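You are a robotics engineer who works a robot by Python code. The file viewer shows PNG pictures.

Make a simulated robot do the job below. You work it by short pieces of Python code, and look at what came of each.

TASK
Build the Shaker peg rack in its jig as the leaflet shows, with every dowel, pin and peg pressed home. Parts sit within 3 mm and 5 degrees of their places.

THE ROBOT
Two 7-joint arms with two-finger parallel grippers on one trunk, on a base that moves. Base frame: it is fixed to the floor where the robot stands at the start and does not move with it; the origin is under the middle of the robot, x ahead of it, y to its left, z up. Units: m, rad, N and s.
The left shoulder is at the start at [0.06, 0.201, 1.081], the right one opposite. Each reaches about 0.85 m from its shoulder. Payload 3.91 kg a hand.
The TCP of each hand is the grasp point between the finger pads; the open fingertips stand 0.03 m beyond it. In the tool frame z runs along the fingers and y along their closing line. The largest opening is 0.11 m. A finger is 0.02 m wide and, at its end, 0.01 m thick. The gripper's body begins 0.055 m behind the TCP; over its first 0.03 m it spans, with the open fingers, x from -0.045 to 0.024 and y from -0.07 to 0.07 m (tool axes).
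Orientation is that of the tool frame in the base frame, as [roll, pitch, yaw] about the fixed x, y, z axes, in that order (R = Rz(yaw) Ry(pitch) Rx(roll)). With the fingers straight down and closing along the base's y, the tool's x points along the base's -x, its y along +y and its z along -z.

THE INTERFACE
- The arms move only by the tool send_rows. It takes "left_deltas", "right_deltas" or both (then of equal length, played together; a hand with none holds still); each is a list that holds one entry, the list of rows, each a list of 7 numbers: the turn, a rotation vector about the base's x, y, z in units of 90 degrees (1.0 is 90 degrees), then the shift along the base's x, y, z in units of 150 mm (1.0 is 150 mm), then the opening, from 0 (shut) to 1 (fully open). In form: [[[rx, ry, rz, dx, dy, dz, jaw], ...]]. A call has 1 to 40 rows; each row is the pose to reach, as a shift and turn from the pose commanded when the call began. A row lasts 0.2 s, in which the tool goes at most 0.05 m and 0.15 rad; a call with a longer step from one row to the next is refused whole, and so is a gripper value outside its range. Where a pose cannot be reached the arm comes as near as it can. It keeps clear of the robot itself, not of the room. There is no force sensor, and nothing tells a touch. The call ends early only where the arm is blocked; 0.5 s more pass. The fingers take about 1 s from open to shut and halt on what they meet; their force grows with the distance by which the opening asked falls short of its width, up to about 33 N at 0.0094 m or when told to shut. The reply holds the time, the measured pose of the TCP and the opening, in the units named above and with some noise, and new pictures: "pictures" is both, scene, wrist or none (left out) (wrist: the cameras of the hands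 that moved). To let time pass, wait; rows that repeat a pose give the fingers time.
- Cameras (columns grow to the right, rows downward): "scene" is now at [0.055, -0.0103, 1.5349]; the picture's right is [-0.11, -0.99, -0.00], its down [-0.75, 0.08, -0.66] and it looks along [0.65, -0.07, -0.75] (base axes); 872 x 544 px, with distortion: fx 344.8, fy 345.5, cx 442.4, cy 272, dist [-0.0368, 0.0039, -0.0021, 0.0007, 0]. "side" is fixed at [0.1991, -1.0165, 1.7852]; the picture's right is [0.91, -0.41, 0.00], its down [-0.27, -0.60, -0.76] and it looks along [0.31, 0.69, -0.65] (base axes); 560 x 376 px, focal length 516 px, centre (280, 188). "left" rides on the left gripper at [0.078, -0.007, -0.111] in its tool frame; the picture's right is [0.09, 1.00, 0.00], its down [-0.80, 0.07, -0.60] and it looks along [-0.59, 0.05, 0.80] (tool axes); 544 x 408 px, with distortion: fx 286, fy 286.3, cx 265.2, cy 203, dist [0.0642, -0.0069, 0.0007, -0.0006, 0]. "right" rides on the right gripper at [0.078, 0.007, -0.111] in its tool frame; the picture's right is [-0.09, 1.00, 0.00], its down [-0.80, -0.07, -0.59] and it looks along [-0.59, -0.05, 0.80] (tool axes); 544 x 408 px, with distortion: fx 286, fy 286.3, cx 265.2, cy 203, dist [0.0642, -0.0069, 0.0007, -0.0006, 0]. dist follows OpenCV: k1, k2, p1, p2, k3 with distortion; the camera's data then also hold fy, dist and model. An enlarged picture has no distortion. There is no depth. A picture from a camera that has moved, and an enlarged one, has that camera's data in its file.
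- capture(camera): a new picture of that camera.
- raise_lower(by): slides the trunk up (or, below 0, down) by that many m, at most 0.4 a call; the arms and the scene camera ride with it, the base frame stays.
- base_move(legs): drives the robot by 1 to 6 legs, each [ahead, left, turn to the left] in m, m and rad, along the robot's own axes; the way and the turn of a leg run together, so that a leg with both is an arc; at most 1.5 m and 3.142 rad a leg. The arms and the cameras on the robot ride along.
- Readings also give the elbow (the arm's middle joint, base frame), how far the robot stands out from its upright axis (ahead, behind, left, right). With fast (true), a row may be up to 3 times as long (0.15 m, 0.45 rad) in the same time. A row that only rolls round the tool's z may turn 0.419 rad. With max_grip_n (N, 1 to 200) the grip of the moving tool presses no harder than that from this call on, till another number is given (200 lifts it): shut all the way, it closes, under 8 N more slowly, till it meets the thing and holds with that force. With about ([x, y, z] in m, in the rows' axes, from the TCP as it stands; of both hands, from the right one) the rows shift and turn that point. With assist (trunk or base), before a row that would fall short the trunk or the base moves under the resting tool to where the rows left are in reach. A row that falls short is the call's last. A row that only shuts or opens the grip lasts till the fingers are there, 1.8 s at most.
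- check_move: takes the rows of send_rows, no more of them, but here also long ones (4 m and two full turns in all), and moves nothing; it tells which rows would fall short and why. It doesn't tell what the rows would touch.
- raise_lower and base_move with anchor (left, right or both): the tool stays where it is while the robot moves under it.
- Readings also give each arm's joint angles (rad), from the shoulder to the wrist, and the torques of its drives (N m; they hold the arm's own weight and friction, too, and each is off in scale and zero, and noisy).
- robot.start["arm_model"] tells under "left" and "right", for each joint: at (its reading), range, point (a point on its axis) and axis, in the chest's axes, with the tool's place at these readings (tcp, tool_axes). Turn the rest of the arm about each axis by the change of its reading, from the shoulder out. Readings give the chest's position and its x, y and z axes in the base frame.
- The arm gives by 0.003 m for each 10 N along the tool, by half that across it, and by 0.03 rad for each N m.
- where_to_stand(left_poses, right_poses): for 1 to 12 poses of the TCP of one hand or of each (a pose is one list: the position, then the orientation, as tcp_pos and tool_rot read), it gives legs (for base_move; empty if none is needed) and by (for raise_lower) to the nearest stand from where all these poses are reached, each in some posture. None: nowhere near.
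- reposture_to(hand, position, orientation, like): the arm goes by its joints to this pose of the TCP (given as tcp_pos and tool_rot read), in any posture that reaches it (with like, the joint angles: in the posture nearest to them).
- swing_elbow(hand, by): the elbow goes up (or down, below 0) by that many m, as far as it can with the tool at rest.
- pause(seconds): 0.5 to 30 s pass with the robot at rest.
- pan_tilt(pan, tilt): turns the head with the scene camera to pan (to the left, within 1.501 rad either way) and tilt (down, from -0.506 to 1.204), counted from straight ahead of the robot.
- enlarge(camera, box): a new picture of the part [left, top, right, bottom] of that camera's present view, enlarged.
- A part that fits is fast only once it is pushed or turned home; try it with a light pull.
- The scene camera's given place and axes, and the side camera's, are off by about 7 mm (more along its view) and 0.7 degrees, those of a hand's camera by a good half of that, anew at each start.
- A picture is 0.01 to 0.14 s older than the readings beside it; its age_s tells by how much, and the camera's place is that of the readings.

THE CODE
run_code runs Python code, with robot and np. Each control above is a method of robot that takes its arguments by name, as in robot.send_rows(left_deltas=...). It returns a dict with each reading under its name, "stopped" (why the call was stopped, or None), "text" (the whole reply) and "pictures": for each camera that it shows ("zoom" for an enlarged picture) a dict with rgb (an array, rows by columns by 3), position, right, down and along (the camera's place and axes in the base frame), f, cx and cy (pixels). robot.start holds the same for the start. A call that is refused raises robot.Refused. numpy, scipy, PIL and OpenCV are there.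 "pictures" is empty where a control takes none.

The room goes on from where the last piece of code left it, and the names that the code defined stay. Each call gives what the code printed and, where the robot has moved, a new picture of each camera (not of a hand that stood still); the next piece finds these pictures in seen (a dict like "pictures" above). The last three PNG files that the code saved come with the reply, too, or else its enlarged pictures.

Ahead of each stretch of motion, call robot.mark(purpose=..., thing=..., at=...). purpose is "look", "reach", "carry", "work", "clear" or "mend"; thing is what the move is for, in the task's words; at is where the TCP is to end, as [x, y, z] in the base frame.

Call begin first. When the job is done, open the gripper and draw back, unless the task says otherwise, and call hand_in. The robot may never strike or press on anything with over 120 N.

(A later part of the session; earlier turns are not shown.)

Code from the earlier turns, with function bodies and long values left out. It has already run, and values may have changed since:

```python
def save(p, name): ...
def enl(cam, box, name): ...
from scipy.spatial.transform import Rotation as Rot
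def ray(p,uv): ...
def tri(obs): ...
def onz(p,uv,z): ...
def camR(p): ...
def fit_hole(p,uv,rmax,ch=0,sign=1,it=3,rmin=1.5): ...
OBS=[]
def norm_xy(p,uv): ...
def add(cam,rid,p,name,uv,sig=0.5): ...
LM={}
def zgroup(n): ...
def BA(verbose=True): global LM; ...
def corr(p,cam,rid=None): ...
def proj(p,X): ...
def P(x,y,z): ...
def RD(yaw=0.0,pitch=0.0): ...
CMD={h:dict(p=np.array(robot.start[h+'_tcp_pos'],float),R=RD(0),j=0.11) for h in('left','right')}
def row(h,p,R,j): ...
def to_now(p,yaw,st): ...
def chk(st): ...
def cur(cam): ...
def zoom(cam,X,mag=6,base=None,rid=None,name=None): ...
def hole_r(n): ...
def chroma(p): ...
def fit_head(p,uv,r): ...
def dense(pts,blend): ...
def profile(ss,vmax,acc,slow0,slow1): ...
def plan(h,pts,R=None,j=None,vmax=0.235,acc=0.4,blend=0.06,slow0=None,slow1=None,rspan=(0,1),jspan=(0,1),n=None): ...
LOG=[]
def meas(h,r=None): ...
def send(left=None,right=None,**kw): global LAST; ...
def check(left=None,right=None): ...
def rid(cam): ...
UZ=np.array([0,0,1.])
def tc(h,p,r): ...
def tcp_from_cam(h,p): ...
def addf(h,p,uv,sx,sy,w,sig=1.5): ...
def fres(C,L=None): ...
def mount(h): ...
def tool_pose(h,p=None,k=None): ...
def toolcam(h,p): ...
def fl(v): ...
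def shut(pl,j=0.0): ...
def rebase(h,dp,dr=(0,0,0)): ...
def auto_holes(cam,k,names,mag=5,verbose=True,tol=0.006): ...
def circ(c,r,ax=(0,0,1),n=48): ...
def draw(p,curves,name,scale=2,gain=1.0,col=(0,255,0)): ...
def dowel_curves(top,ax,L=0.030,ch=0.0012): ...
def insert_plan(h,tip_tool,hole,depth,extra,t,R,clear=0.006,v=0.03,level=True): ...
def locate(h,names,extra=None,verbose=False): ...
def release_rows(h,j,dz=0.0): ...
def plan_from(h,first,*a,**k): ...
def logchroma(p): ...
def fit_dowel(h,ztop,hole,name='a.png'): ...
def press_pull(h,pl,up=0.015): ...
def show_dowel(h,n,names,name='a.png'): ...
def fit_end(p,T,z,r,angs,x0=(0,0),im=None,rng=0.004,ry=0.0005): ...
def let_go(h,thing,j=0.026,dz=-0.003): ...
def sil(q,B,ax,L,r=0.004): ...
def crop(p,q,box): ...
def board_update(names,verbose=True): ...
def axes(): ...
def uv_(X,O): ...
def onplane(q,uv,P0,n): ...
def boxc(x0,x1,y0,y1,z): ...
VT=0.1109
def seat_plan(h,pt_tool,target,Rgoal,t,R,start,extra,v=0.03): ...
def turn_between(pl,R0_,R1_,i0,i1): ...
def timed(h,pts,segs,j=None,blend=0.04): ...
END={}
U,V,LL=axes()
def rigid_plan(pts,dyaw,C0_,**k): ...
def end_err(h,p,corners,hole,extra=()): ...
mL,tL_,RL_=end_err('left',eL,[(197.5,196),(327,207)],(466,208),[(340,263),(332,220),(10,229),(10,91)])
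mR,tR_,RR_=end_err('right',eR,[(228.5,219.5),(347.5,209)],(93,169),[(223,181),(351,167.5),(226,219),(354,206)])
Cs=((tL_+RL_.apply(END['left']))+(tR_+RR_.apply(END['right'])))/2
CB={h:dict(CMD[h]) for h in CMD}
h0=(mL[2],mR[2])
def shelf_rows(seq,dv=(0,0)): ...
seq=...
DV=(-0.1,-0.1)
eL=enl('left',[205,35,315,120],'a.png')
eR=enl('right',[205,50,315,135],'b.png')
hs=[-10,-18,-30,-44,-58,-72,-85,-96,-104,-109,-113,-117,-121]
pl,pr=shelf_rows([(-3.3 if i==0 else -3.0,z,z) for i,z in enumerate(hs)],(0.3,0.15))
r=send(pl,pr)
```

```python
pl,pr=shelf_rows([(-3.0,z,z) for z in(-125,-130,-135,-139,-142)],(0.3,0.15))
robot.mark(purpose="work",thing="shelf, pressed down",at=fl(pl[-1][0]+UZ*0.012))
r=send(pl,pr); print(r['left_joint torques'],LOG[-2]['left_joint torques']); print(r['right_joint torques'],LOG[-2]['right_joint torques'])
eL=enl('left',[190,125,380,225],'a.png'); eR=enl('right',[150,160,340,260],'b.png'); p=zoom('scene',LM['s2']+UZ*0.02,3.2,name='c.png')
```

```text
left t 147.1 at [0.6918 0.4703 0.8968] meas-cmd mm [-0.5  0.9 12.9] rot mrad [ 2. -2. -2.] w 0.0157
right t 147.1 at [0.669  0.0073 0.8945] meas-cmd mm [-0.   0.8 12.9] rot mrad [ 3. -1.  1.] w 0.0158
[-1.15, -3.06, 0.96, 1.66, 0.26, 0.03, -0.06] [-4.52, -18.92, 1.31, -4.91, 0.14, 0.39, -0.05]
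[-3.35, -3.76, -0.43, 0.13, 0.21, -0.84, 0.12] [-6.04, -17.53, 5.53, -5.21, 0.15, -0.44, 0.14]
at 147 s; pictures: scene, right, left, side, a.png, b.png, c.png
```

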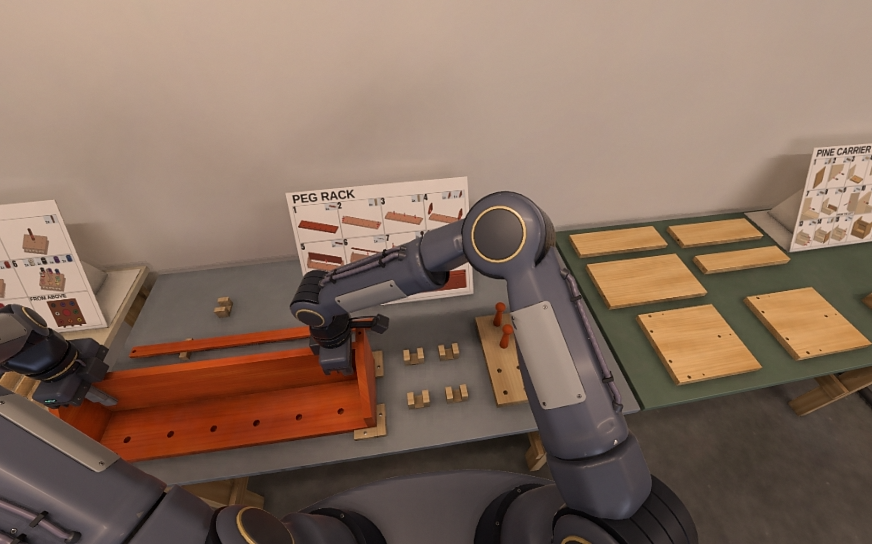

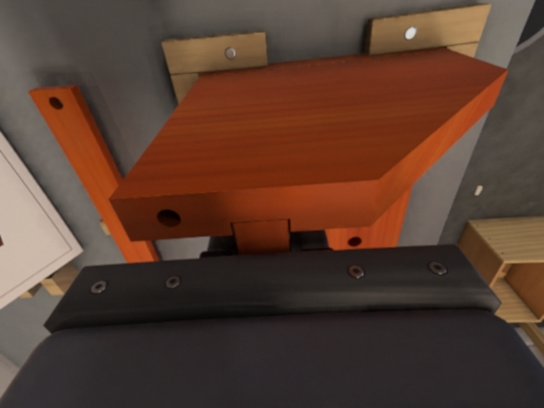

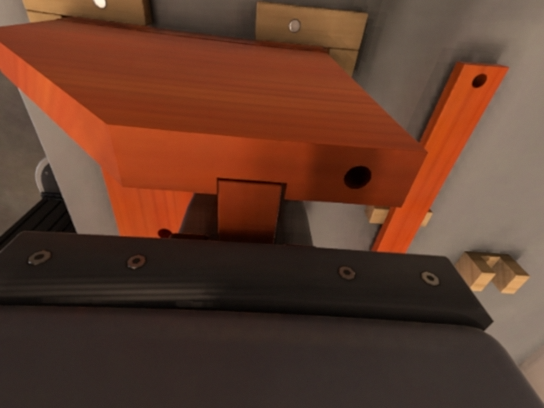

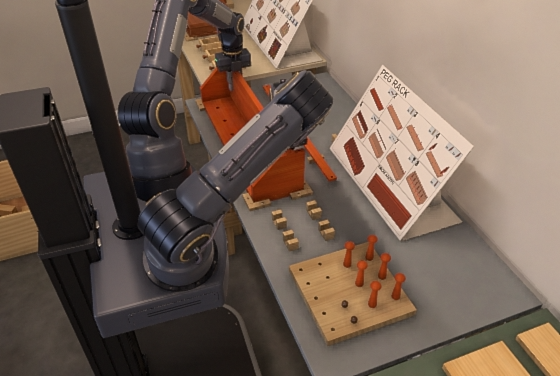

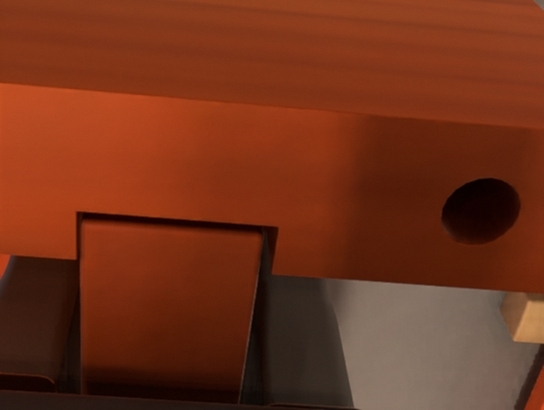

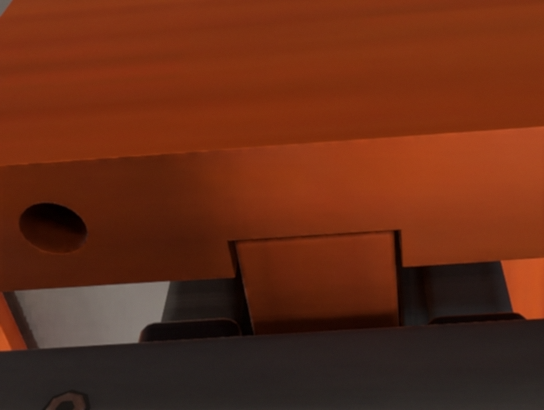

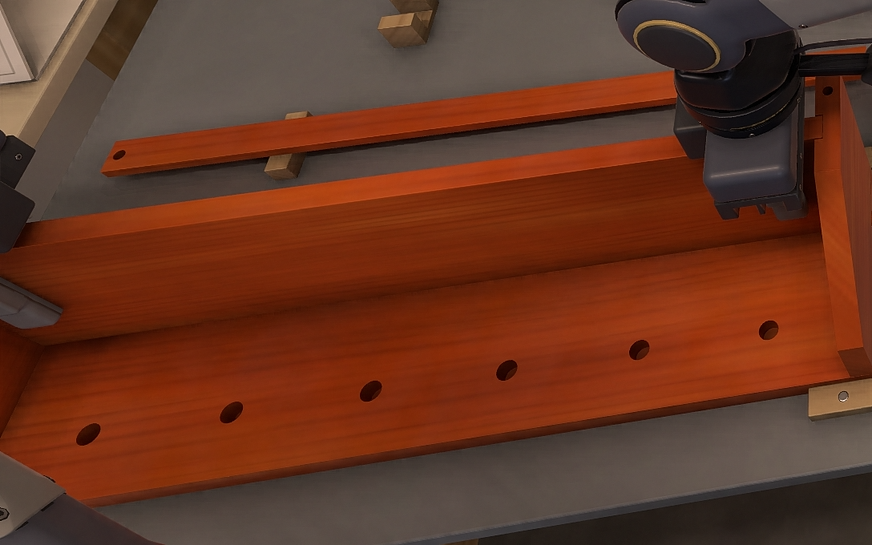

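```python
pl,pr=shelf_rows([(-3.0,z,z) for z in(-136,-131)],(0.3,0.15))
robot.mark(purpose="clear",thing="shelf",at=fl(pl[-1][0]))
send(shut(pl,0.04),shut(pr,0.04))
board_update(['p2','p3','p4','p5','p6']); U,V,LL=axes(); YB=np.arctan2(V[1],V[0])
LM['tR']=LM['dR1']+V*VT+UZ*0.130; LM['tL']=LM['dL1']+V*VT+UZ*0.130
n0=len(OBS); o1=auto_holes('scene',rid('scene'),['tR','rL','rR','tL']); del OBS[n0:]
a=enl('left',[420,40,530,125],'a.png'); b=enl('right',[15,65,125,150],'b.png'); c_=enl('scene',[120,330,200,375],'c.png')
```

```text
left t 149.0 at [0.6937 0.47   0.8953] meas-cmd mm [1.4 0.6 0.4] rot mrad [ 2.  2. -1.] w 0.04
right t 149.0 at [0.6688 0.0058 0.8931] meas-cmd mm [-0.2 -0.7  0.5] rot mrad [ 3.  1. -2.] w 0.0401
board from ['p2', 'p3', 'p4', 'p5', 'p6'] shift mm [-0.94 -0.29] turn mrad 0.18
scene tR off mm [0.1 0.2] dia 6.50 0.06 1.0 True
scene rL off mm [0.2 0.2] dia 7.74 0.07 1.0 True
scene rR off mm [0.6 4.7] dia 10.79 0.72 0.69 False
scene tL off mm [4.2 7.5] dia 12.30 2.53 0.81 False
at 149 s; pictures: scene, right, left, side, a.png, b.png, c.png
```

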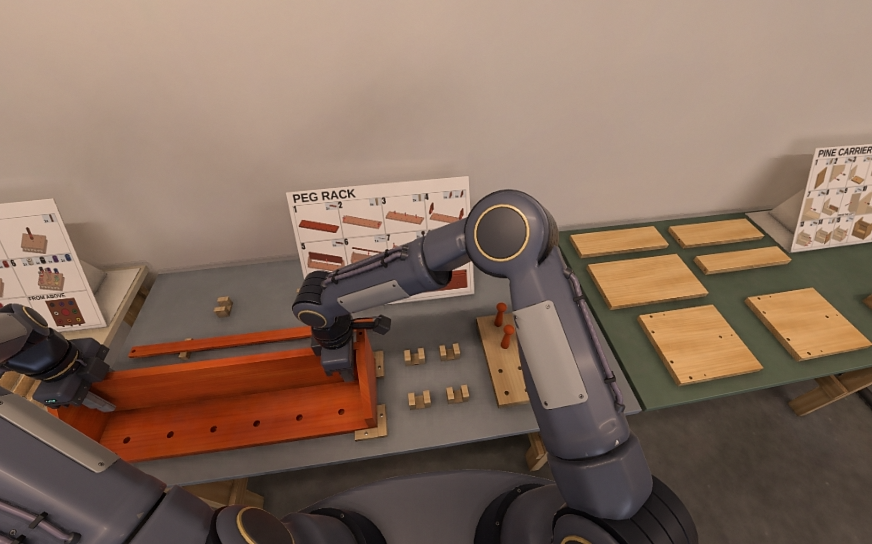

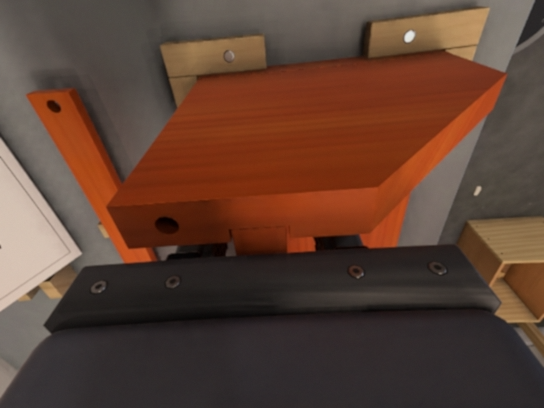

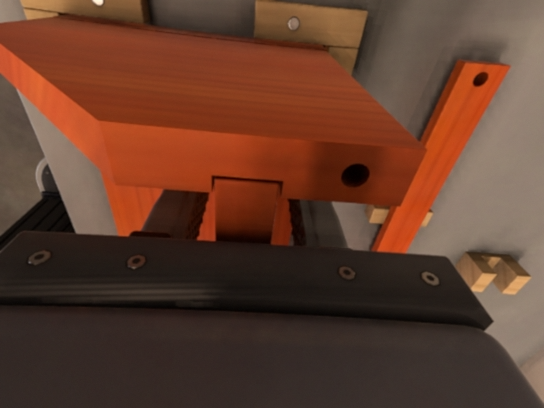

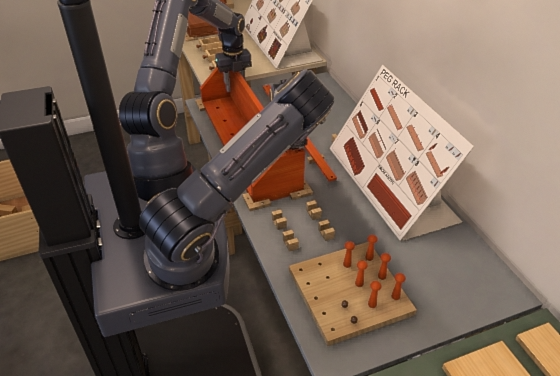

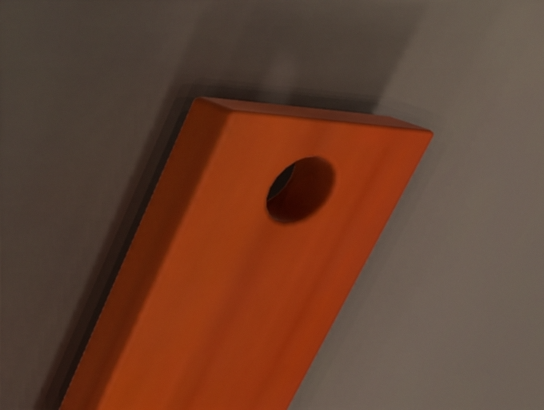

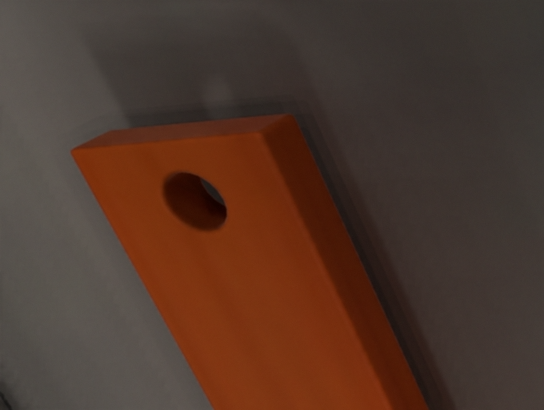

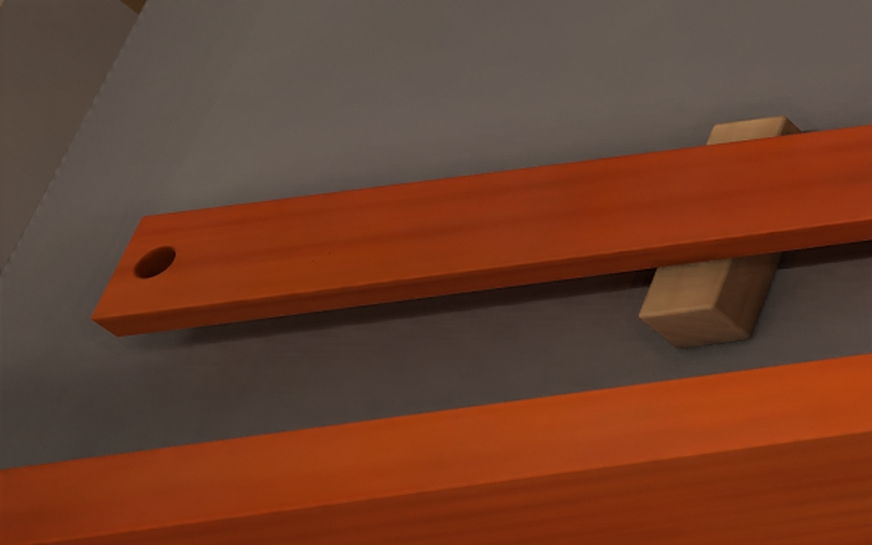

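```python
qa,qb,qc=corr(a,'left'),corr(b,'right'),corr(c_,'scene'); zr=0.825
HL=onz(qa,(300,189),zr); HR=onz(qb,(195,201),zr); HS=onz(qc,(155,262),zr); print(HL,HR,HS,LM['rL'],LM['rR'])
for q,Hh,pts in[(qa,HL,[(233,112),(433,132)]),(qb,HR,[(71,151),(260,133)]),(qc,HS,[(143,216),(92,319)])]:
    print([uv_(onz(q,p_,zr),Hh).round(1) for p_ in pts])
F=onz(qa,(233,112),zr); print('bottom',uv_(onplane(qa,(196,97),F,V),F))
F=onz(qb,(260,133),zr); print('bottom',uv_(onplane(qb,(292,114),F,V),F))
F=onz(qc,(92,319),zr); print('bottom',uv_(onplane(qc,(117,336),F,V),F))
print(tri([(qa,(300,189)),(qc,(155,262))]))
for h,n in(('left','tL'),('right','tR')):
    o=auto_holes(h,rid(h),[n,'rL' if h=='left' else 'rR'],tol=0.004)
```

```text
[0.8252 0.5073 0.825 ] [ 0.7971 -0.0366  0.825 ] [0.8248 0.5067 0.825 ] [0.8247 0.5067 0.8253] [ 0.7973 -0.036   0.8251]
[array([  7.6, -12.5,   0. ]), array([ 7.7, 12.6,  0. ])]
[array([-7.6, 12.5,  0. ]), array([ -7.6, -12.7,   0. ])]
[array([ 7.8, 12.8,  0. ]), array([  7.4, -12.9,   0. ])]
bottom [ 0.075  -0.     -8.4157]
bottom [-0.0687  0.     -7.9909]
bottom [ 0.0797  0.     -8.0036]
(array([0.8253, 0.5072, 0.8245]), [0.0002, 0.0002])
left tL off mm [ 0.3 -0. ] dia 6.54 0.16 0.86 True
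left rL off mm [0.4 0.6] dia 7.81 0.21 0.83 True
right tR off mm [ 0.6 -1.4] dia 6.45 0.15 0.94 True
right rR off mm [-0.1 -0.6] dia 7.69 0.16 0.83 True
at 149 s; pictures: 582_zoom.png, 584_zoom.png, 585_zoom.png
```

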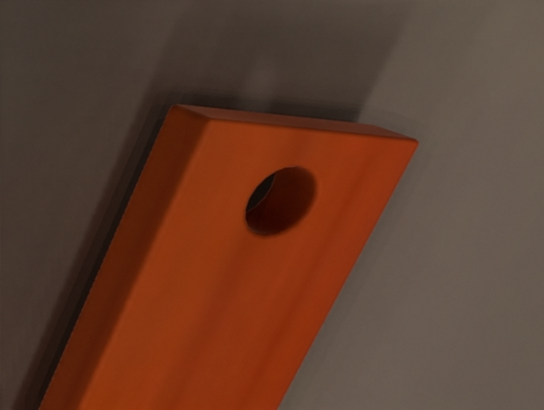

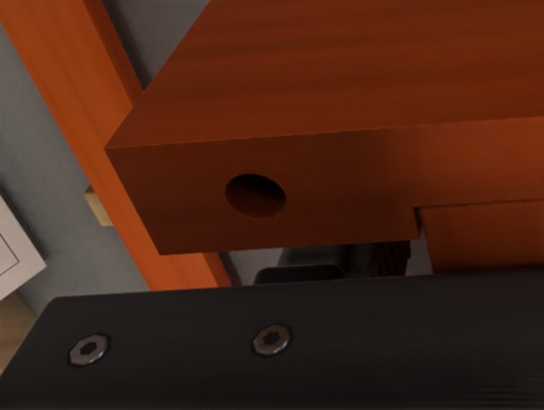

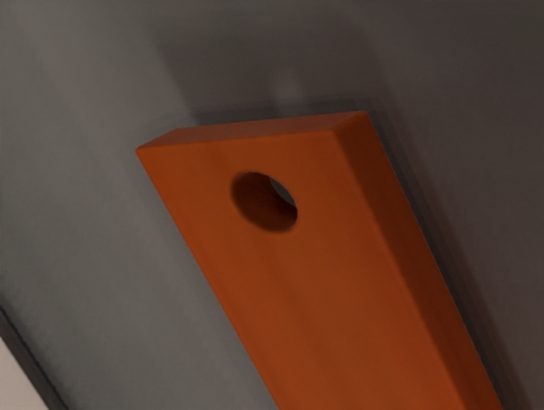

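```python
OBS[:]=[o for o in OBS if o['lm'] not in('tL','tR')]
Ur=LM['rL']-LM['rR']; Ur[2]=0; print(np.linalg.norm(Ur)); Ur/=np.linalg.norm(Ur); YR=np.arctan2(-Ur[0],Ur[1])
gL=LM['rL']-Ur*0.06+[-0.0004,-0.0005,0]; gR=LM['rR']+Ur*0.06; gL[2]=0.8485; gR[2]=0.8482
cl,cr=CMD['left']['p'],CMD['right']['p']
pl=plan('left',[[cl[0],cl[1],1.015],[gL[0],gL[1],1.015],gL],RD(YR-np.pi/2),0.048,blend=[0.03,0.045],slow1=(0.012,0.05),vmax=0.2,jspan=(0.3,0.6),rspan=(0.3,0.7))
pr=plan('right',[[cr[0],cr[1],1.015],[gR[0],gR[1],1.015],gR],RD(YR+np.pi/2),0.048,blend=[0.03,0.045],slow1=(0.012,0.05),vmax=0.2,jspan=(0.3,0.6),rspan=(0.3,0.7),n=len(pl))
for a_,b_ in zip(pl,pr): print(a_[0],b_[0])
print(check(pl,pr))
robot.mark(purpose="reach",thing="rail",at=fl(gL))
r=send(shut(pl),shut(pr))
for h in('left','right'): t,R=tool_pose(h); print(t,R.as_euler('xyz'))
eL=enl('left',[195,0,335,105],'a.png'); eR=enl('right',[190,10,330,115],'b.png')
```

```text
0.5434312766173457
[0.6923 0.4694 0.9028] [0.669  0.0065 0.9006]
[0.6923 0.4694 0.9264] [0.669  0.0065 0.9246]
[0.6923 0.4694 0.964 ] [0.669  0.0065 0.9626]
[0.6963 0.4687 1.003 ] [0.6725 0.0069 1.002 ]
[0.7313 0.4624 1.015 ] [0.7076 0.0116 1.015 ]
[0.7704 0.4554 1.015 ] [0.7472 0.0168 1.015 ]
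[0.8076 0.4487 1.006 ] [0.7853 0.0219 1.007 ]
[0.8212 0.4463 0.9703] [0.8002 0.0239 0.9716]
[0.8212 0.4463 0.9306] [0.8003 0.0239 0.9316]
[0.8212 0.4463 0.8923] [0.8003 0.0239 0.8928]
[0.8212 0.4463 0.867 ] [0.8003 0.0239 0.867 ]
[0.8212 0.4463 0.8553] [0.8003 0.0239 0.8551]
[0.8212 0.4463 0.8485] [0.8003 0.0239 0.8482]
every row is in reach
left t 153.1 at [0.8209 0.4466 0.8474] meas-cmd mm [-0.3  0.3 -1.1] rot mrad [-4.  3.  3.] w 0.0249
right t 153.1 at [0.8009 0.0248 0.8479] meas-cmd mm [ 0.6  0.9 -0.3] rot mrad [ 3.  1. -1.] w 0.0248
[0.8221 0.4473 0.849 ] [-3.138   0.0027  1.5231]
[0.7999 0.0237 0.8475] [ 3.1386  0.0026 -1.6192]
at 153 s; pictures: scene, right, left, side, a.png, b.png
```

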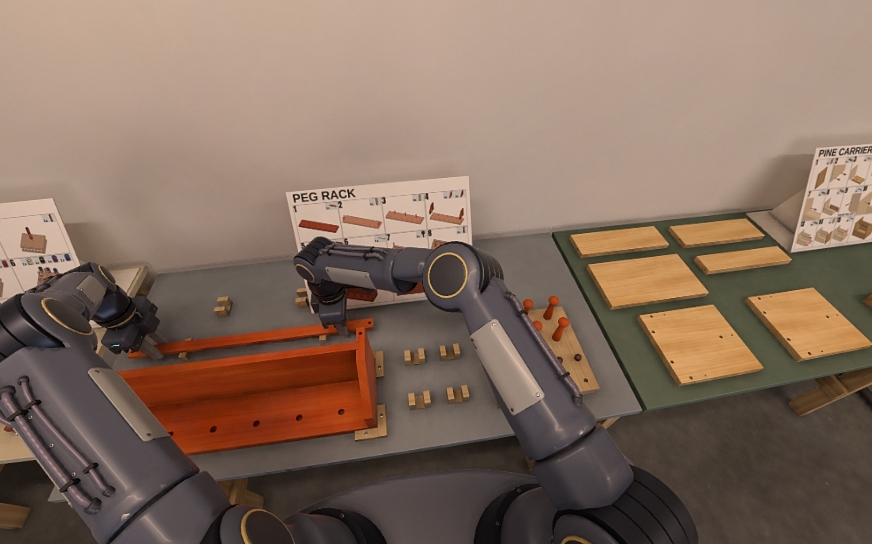

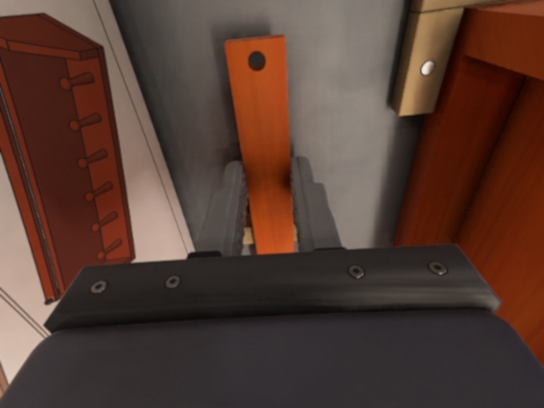

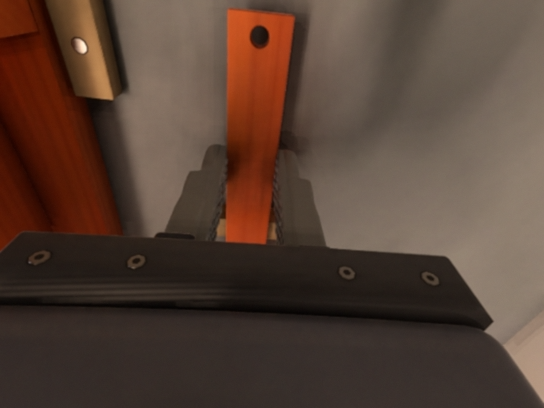

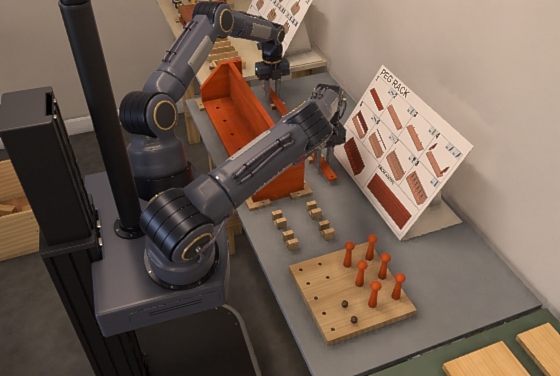

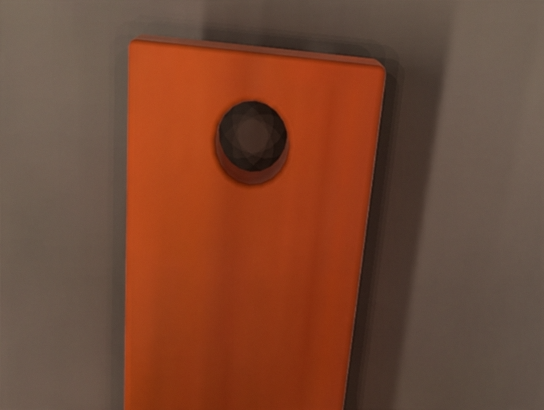

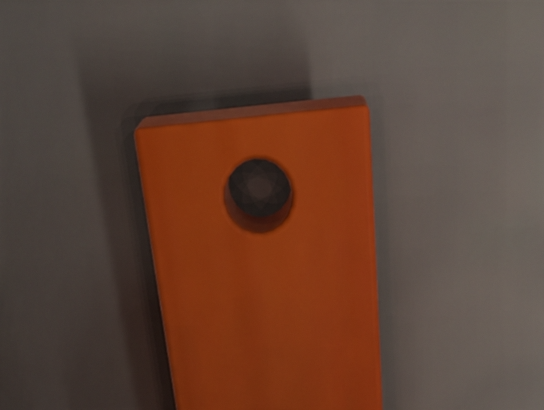

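```python
RH={}
for h,p,uv,z in[('left',eL,(252,142.5),0.0233),('right',eR,(259.5,195.5),0.0227)]:
    RH[h]=onz(toolcam(h,p),uv,z); print(h,RH[h])
C0_=(LM['rL']+LM['rR'])/2; C1_=(LM['tL']+LM['tR'])/2+UZ*(0.008+0.005); dyaw=YB-YR; print(C0_,C1_,dyaw)
pl,pr=rigid_plan([[C0_[0]-0.005,C0_[1],C1_[2]+0.025],[C1_[0],C1_[1],C1_[2]+0.02],C1_],dyaw,C0_,vmax=0.16,acc=0.3,blend=[0.04,0.02],slow0=(0.004,0.05),slow1=(0.006,0.04),rspan=(0.2,0.8))
for a_,b_ in zip(pl,pr): print(a_[0],b_[0])
print(check(pl,pr))
robot.mark(purpose="carry",thing="rail",at=fl(pl[-1][0]))
r=send(pl,pr)
eL=enl('left',[195,0,335,105],'a.png'); eR=enl('right',[190,10,330,115],'b.png')
```

```text
left [ 0.0614 -0.0001  0.0233]
right [ 0.0615 -0.      0.0227]
[0.811  0.2353 0.8252] [0.7064 0.2405 0.9611] -0.00014730586120619699
[0.8211 0.4463 0.8536] [0.8001 0.0239 0.8533]
[0.8206 0.4463 0.8688] [0.7996 0.0239 0.8685]
[0.8198 0.4463 0.8942] [0.7989 0.0239 0.8939]
[0.8189 0.4463 0.9237] [0.7979 0.0239 0.9234]
[0.818  0.4463 0.9531] [0.797  0.0239 0.9528]
[0.8158 0.4463 0.9825] [0.7948 0.0239 0.9822]
[0.7979 0.4472 1.0044] [0.7769 0.0248 1.0041]
[0.7688 0.4487 1.007 ] [0.7478 0.0264 1.0067]
[0.7401 0.4502 1.0056] [0.7191 0.0279 1.0053]
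[0.721  0.4512 0.999 ] [0.7    0.0288 0.9987]
[0.717  0.4514 0.9891] [0.696  0.0291 0.9888]
[0.7167 0.4515 0.9844] [0.6956 0.0291 0.9841]
every row is in reach
left t 155.8 at [0.7178 0.4502 0.9844] meas-cmd mm [ 1.1 -1.3 -0. ] rot mrad [ 2.  0. -0.] w 0.0249
right t 155.8 at [0.6971 0.0305 0.9828] meas-cmd mm [ 1.5  1.4 -1.3] rot mrad [ 2.  3. -2.] w 0.0248
at 156 s; pictures: scene, right, left, side, a.png, b.png
```

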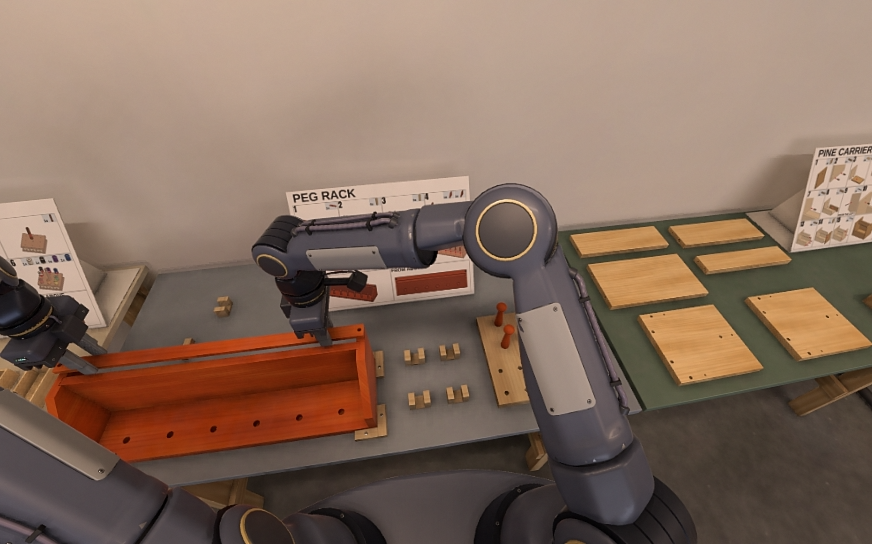

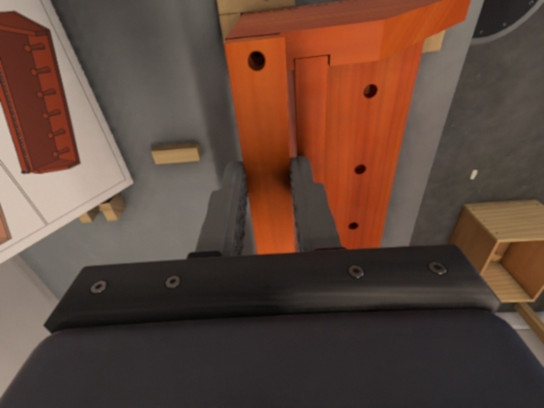

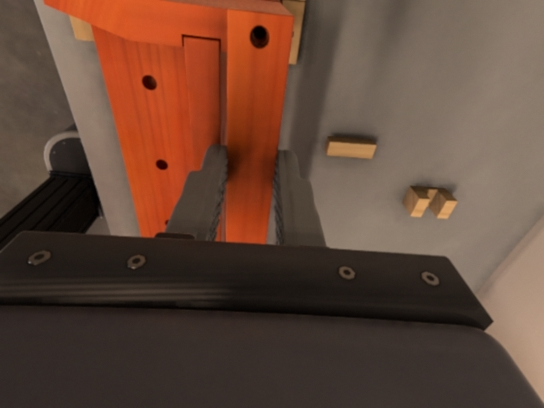

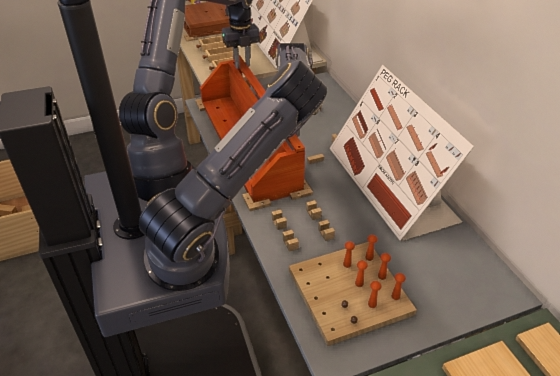

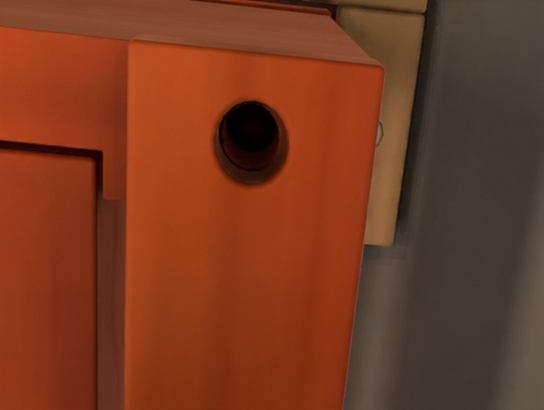

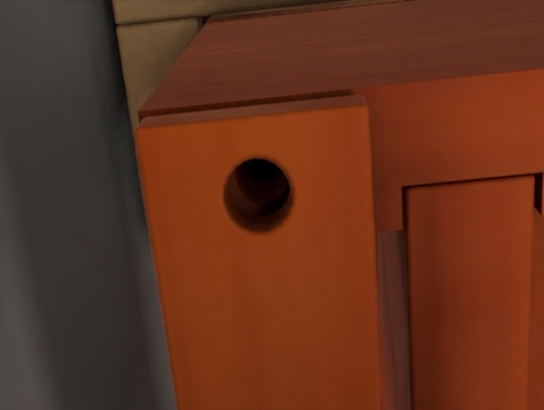

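```python
err={}
for h,p,cor,sg,names in[('left',eL,(103,151.5),1,['p1','p2']),('right',eR,(402,187),-1,['p6','p5'])]:
    t,R=locate(h,names); q=corr(p,h,rid(h)); g=onz(q,cor,LM['tL'][2]); hole=g+V*0.0171+U*sg*0.0029
    rh=t+R.apply(RH[h]); err[h]=hole-rh; print(h,'hole vs nominal',uv_(hole,LM['tL' if sg>0 else 'tR']).round(2),'rail hole rel',uv_(rh,hole).round(2))
    draw(p,[(q,circ(hole,0.00325)),(q,circ(rh,0.0039))],'a.png' if sg>0 else 'b.png',gain=2.0)
```

```text
left61 ['p1', 'p2'] fix [-0.9  0.5  0.6 -0.5 -0.9 -0.6] res 0.4 tcp [0.7174 0.4514 0.9855] [-3.1396 -0.0002  1.522 ]
left hole vs nominal [-0.64  0.07  0.  ] rail hole rel [ 1.27  0.02 14.17]
right61 ['p6', 'p5'] fix [-0.6  0.3  0.1 -0.7 -0.5 -0.5] res 0.2 tcp [0.696  0.03   0.9838] [ 3.1383  0.0016 -1.6252]
right hole vs nominal [-0.09  0.23  0.01] rail hole rel [-0.18 -0.24 12.91]
at 156 s; pictures: a.png, b.png
```

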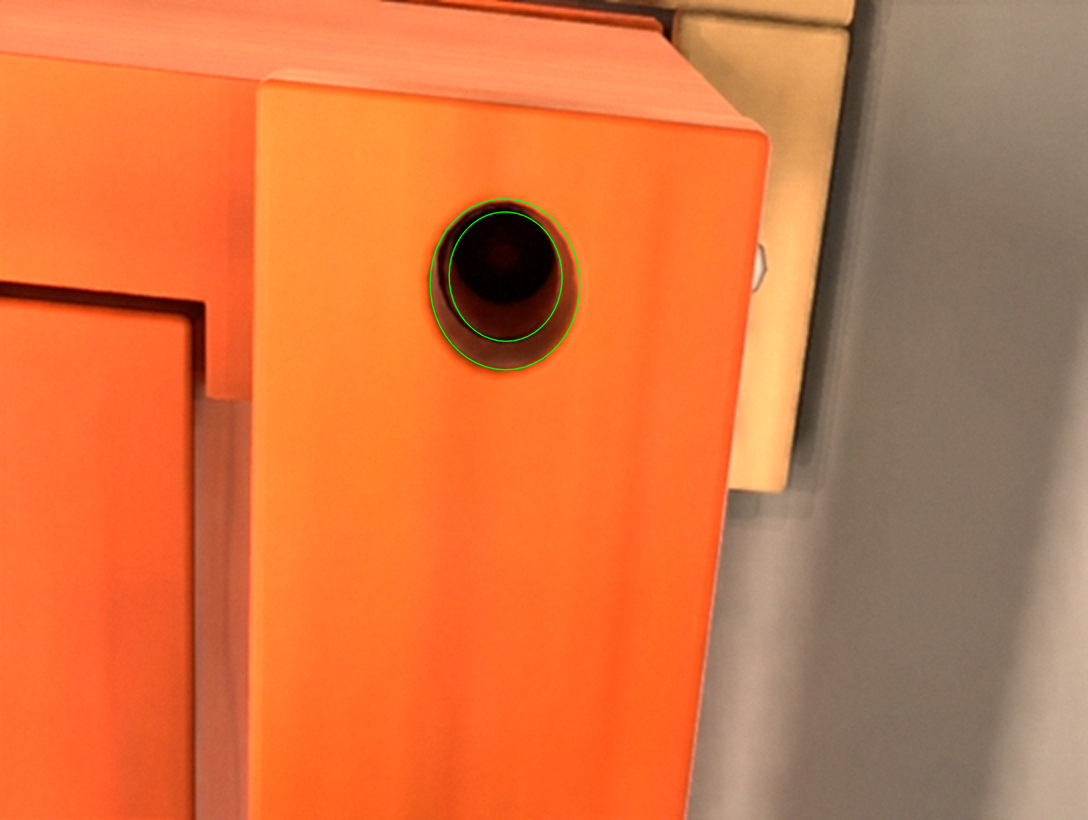

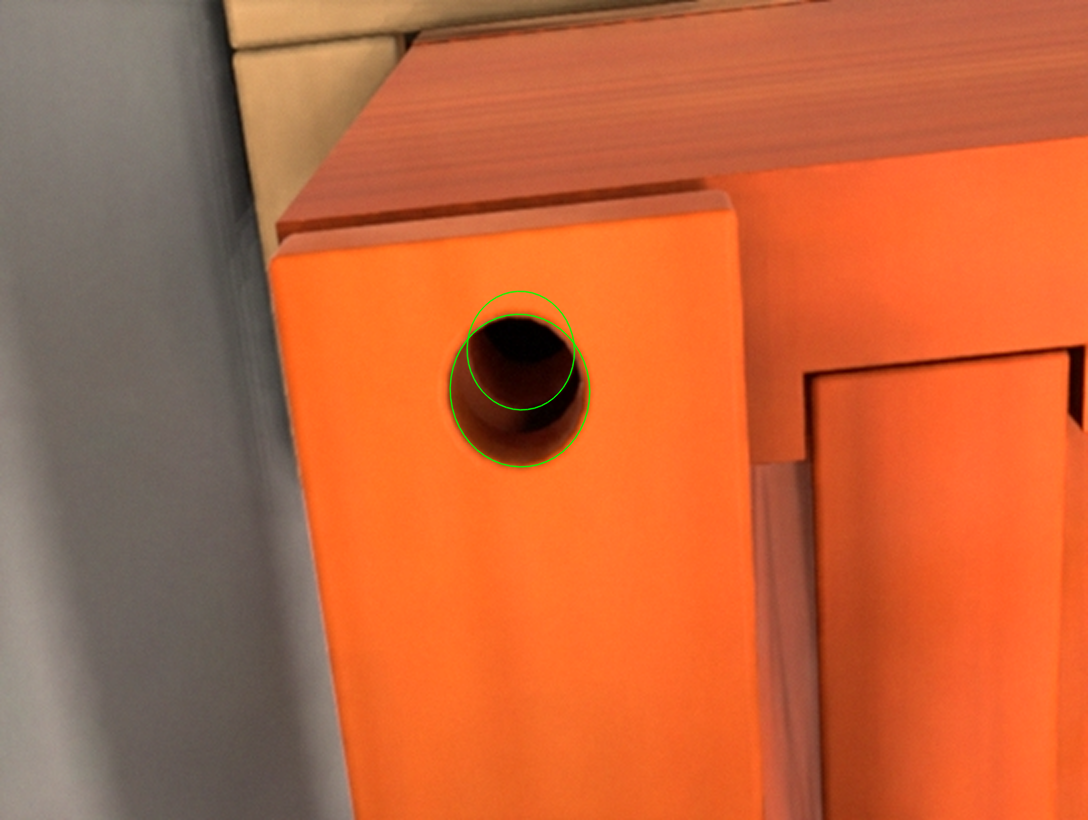

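```python
cl,cr=CMD['left']['p'],CMD['right']['p']
dl=-U*0.0005-UZ*0.0070; dr=-U*0.0005+V*0.0002-UZ*0.0060
def two(h,d): 
    c=CMD[h]; return [(c['p']+np.r_[d[:2]*a,d[2]*b],c['R'],c['j']) for a,b in((0.8,0.3),(1,0.7),(1,1))]
robot.mark(purpose="carry",thing="rail, set on the sides",at=fl(cl+dl))
r=send(two('left',dl),two('right',dr))
eL=enl('left',[195,0,335,105]);
```

```text
left t 156.6 at [0.7171 0.4509 0.9793] meas-cmd mm [ 0.5 -0.1  1.9] rot mrad [-3. -0.  2.] w 0.0249
right t 156.6 at [0.6966 0.03   0.9804] meas-cmd mm [0.8 1.4 2.3] rot mrad [-2.  2.  0.] w 0.0248
Traceback (most recent call last):
  File "code74", line 8, in <module>
    eL=enl('left',[195,0,335,105]);
TypeError: enl() missing 1 required positional argument: 'name'
at 157 s; pictures: scene, right, left, side
```

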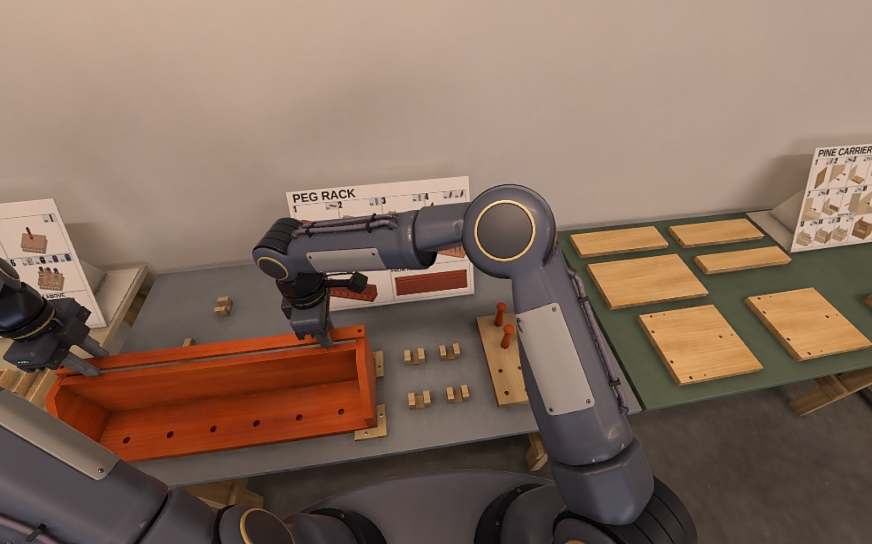

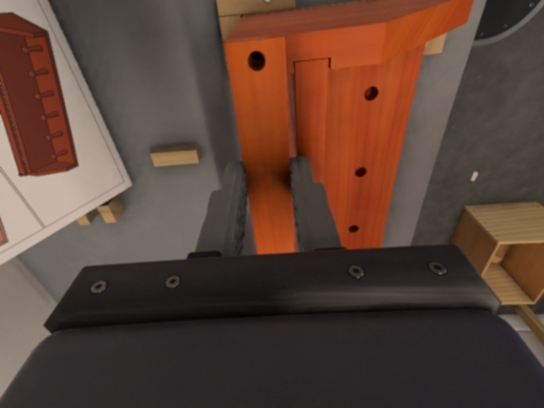

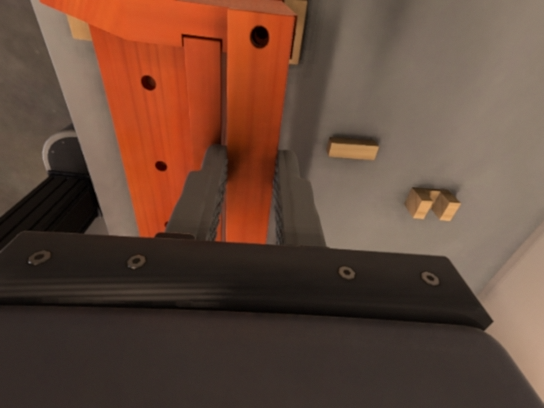

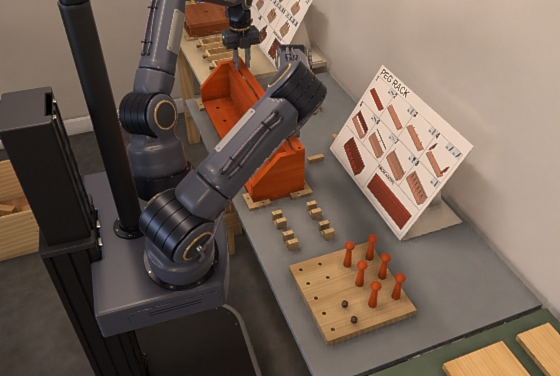

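```python
cl,cr=CMD['left']['p'],CMD['right']['p']
eL=enl('left',[215,5,305,73],'x.png'); eR=enl('right',[212,28,302,96],'x.png')
draw(eL,[],'a.png',gain=2.5); draw(eR,[],'b.png',gain=2.5)
```

```text
at 157 s; pictures: x.png, a.png, b.png
```

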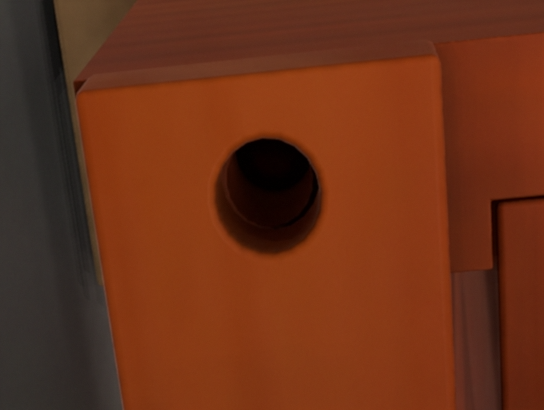

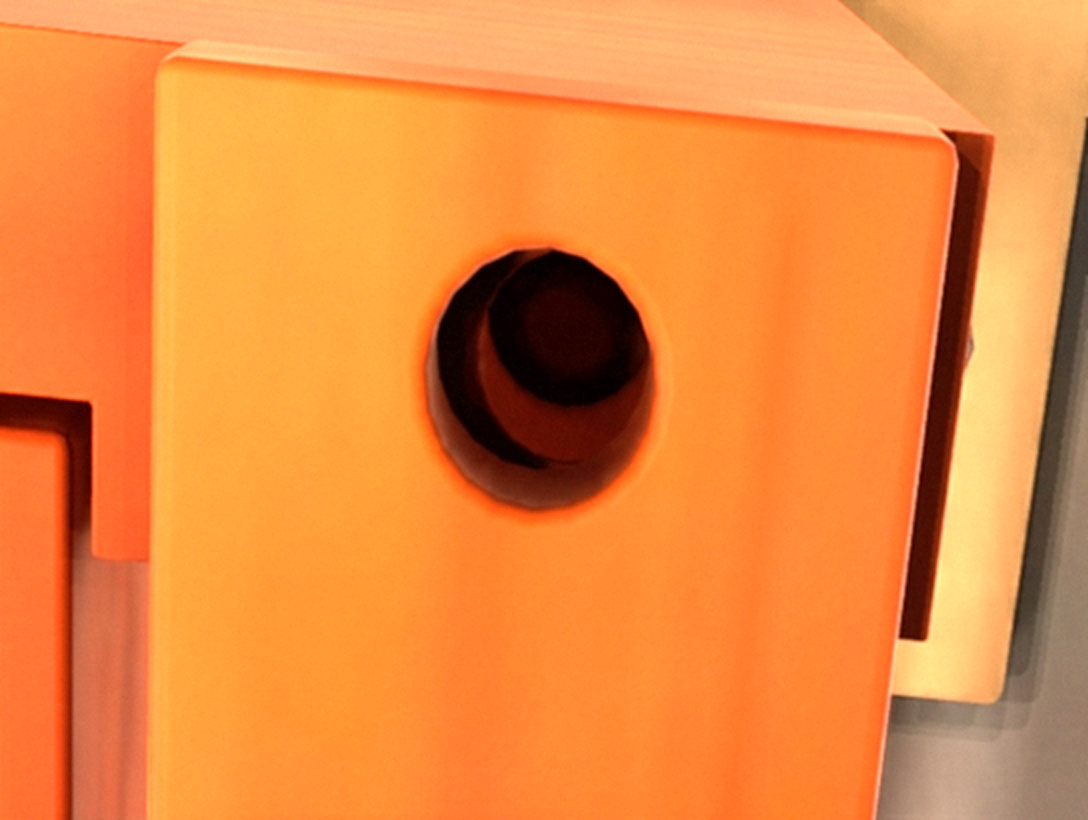

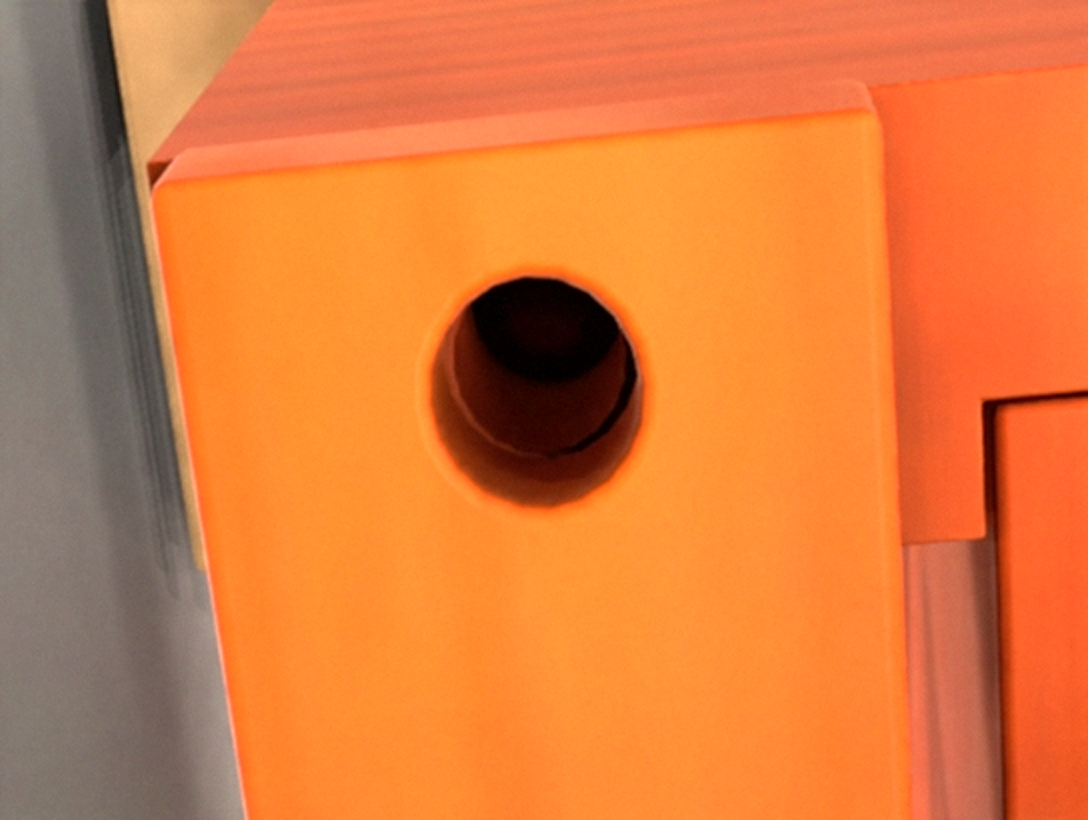

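```python
robot.mark(purpose="carry",thing="rail, holes lined up",at=fl(cl+V*0.001+UZ*0.002))
r=send(two('left',V*0.001+UZ*0.0018)[1:],two('right',V*0.0002+UZ*0.002)[1:])
eL=enl('left',[215,5,305,73],'a.png'); eR=enl('right',[212,28,302,96],'b.png')
draw(eL,[],'a.png',gain=2.5); draw(eR,[],'b.png',gain=2.5)
```

```text
left t 157.3 at [0.7171 0.4522 0.98  ] meas-cmd mm [-0.5  1.3  0.8] rot mrad [-4.  4. -0.] w 0.0249
right t 157.3 at [0.6981 0.0288 0.9792] meas-cmd mm [ 2.1  0.2 -0.9] rot mrad [-2.  2. -2.] w 0.0248
at 157 s; pictures: scene, side, a.png, b.png
```

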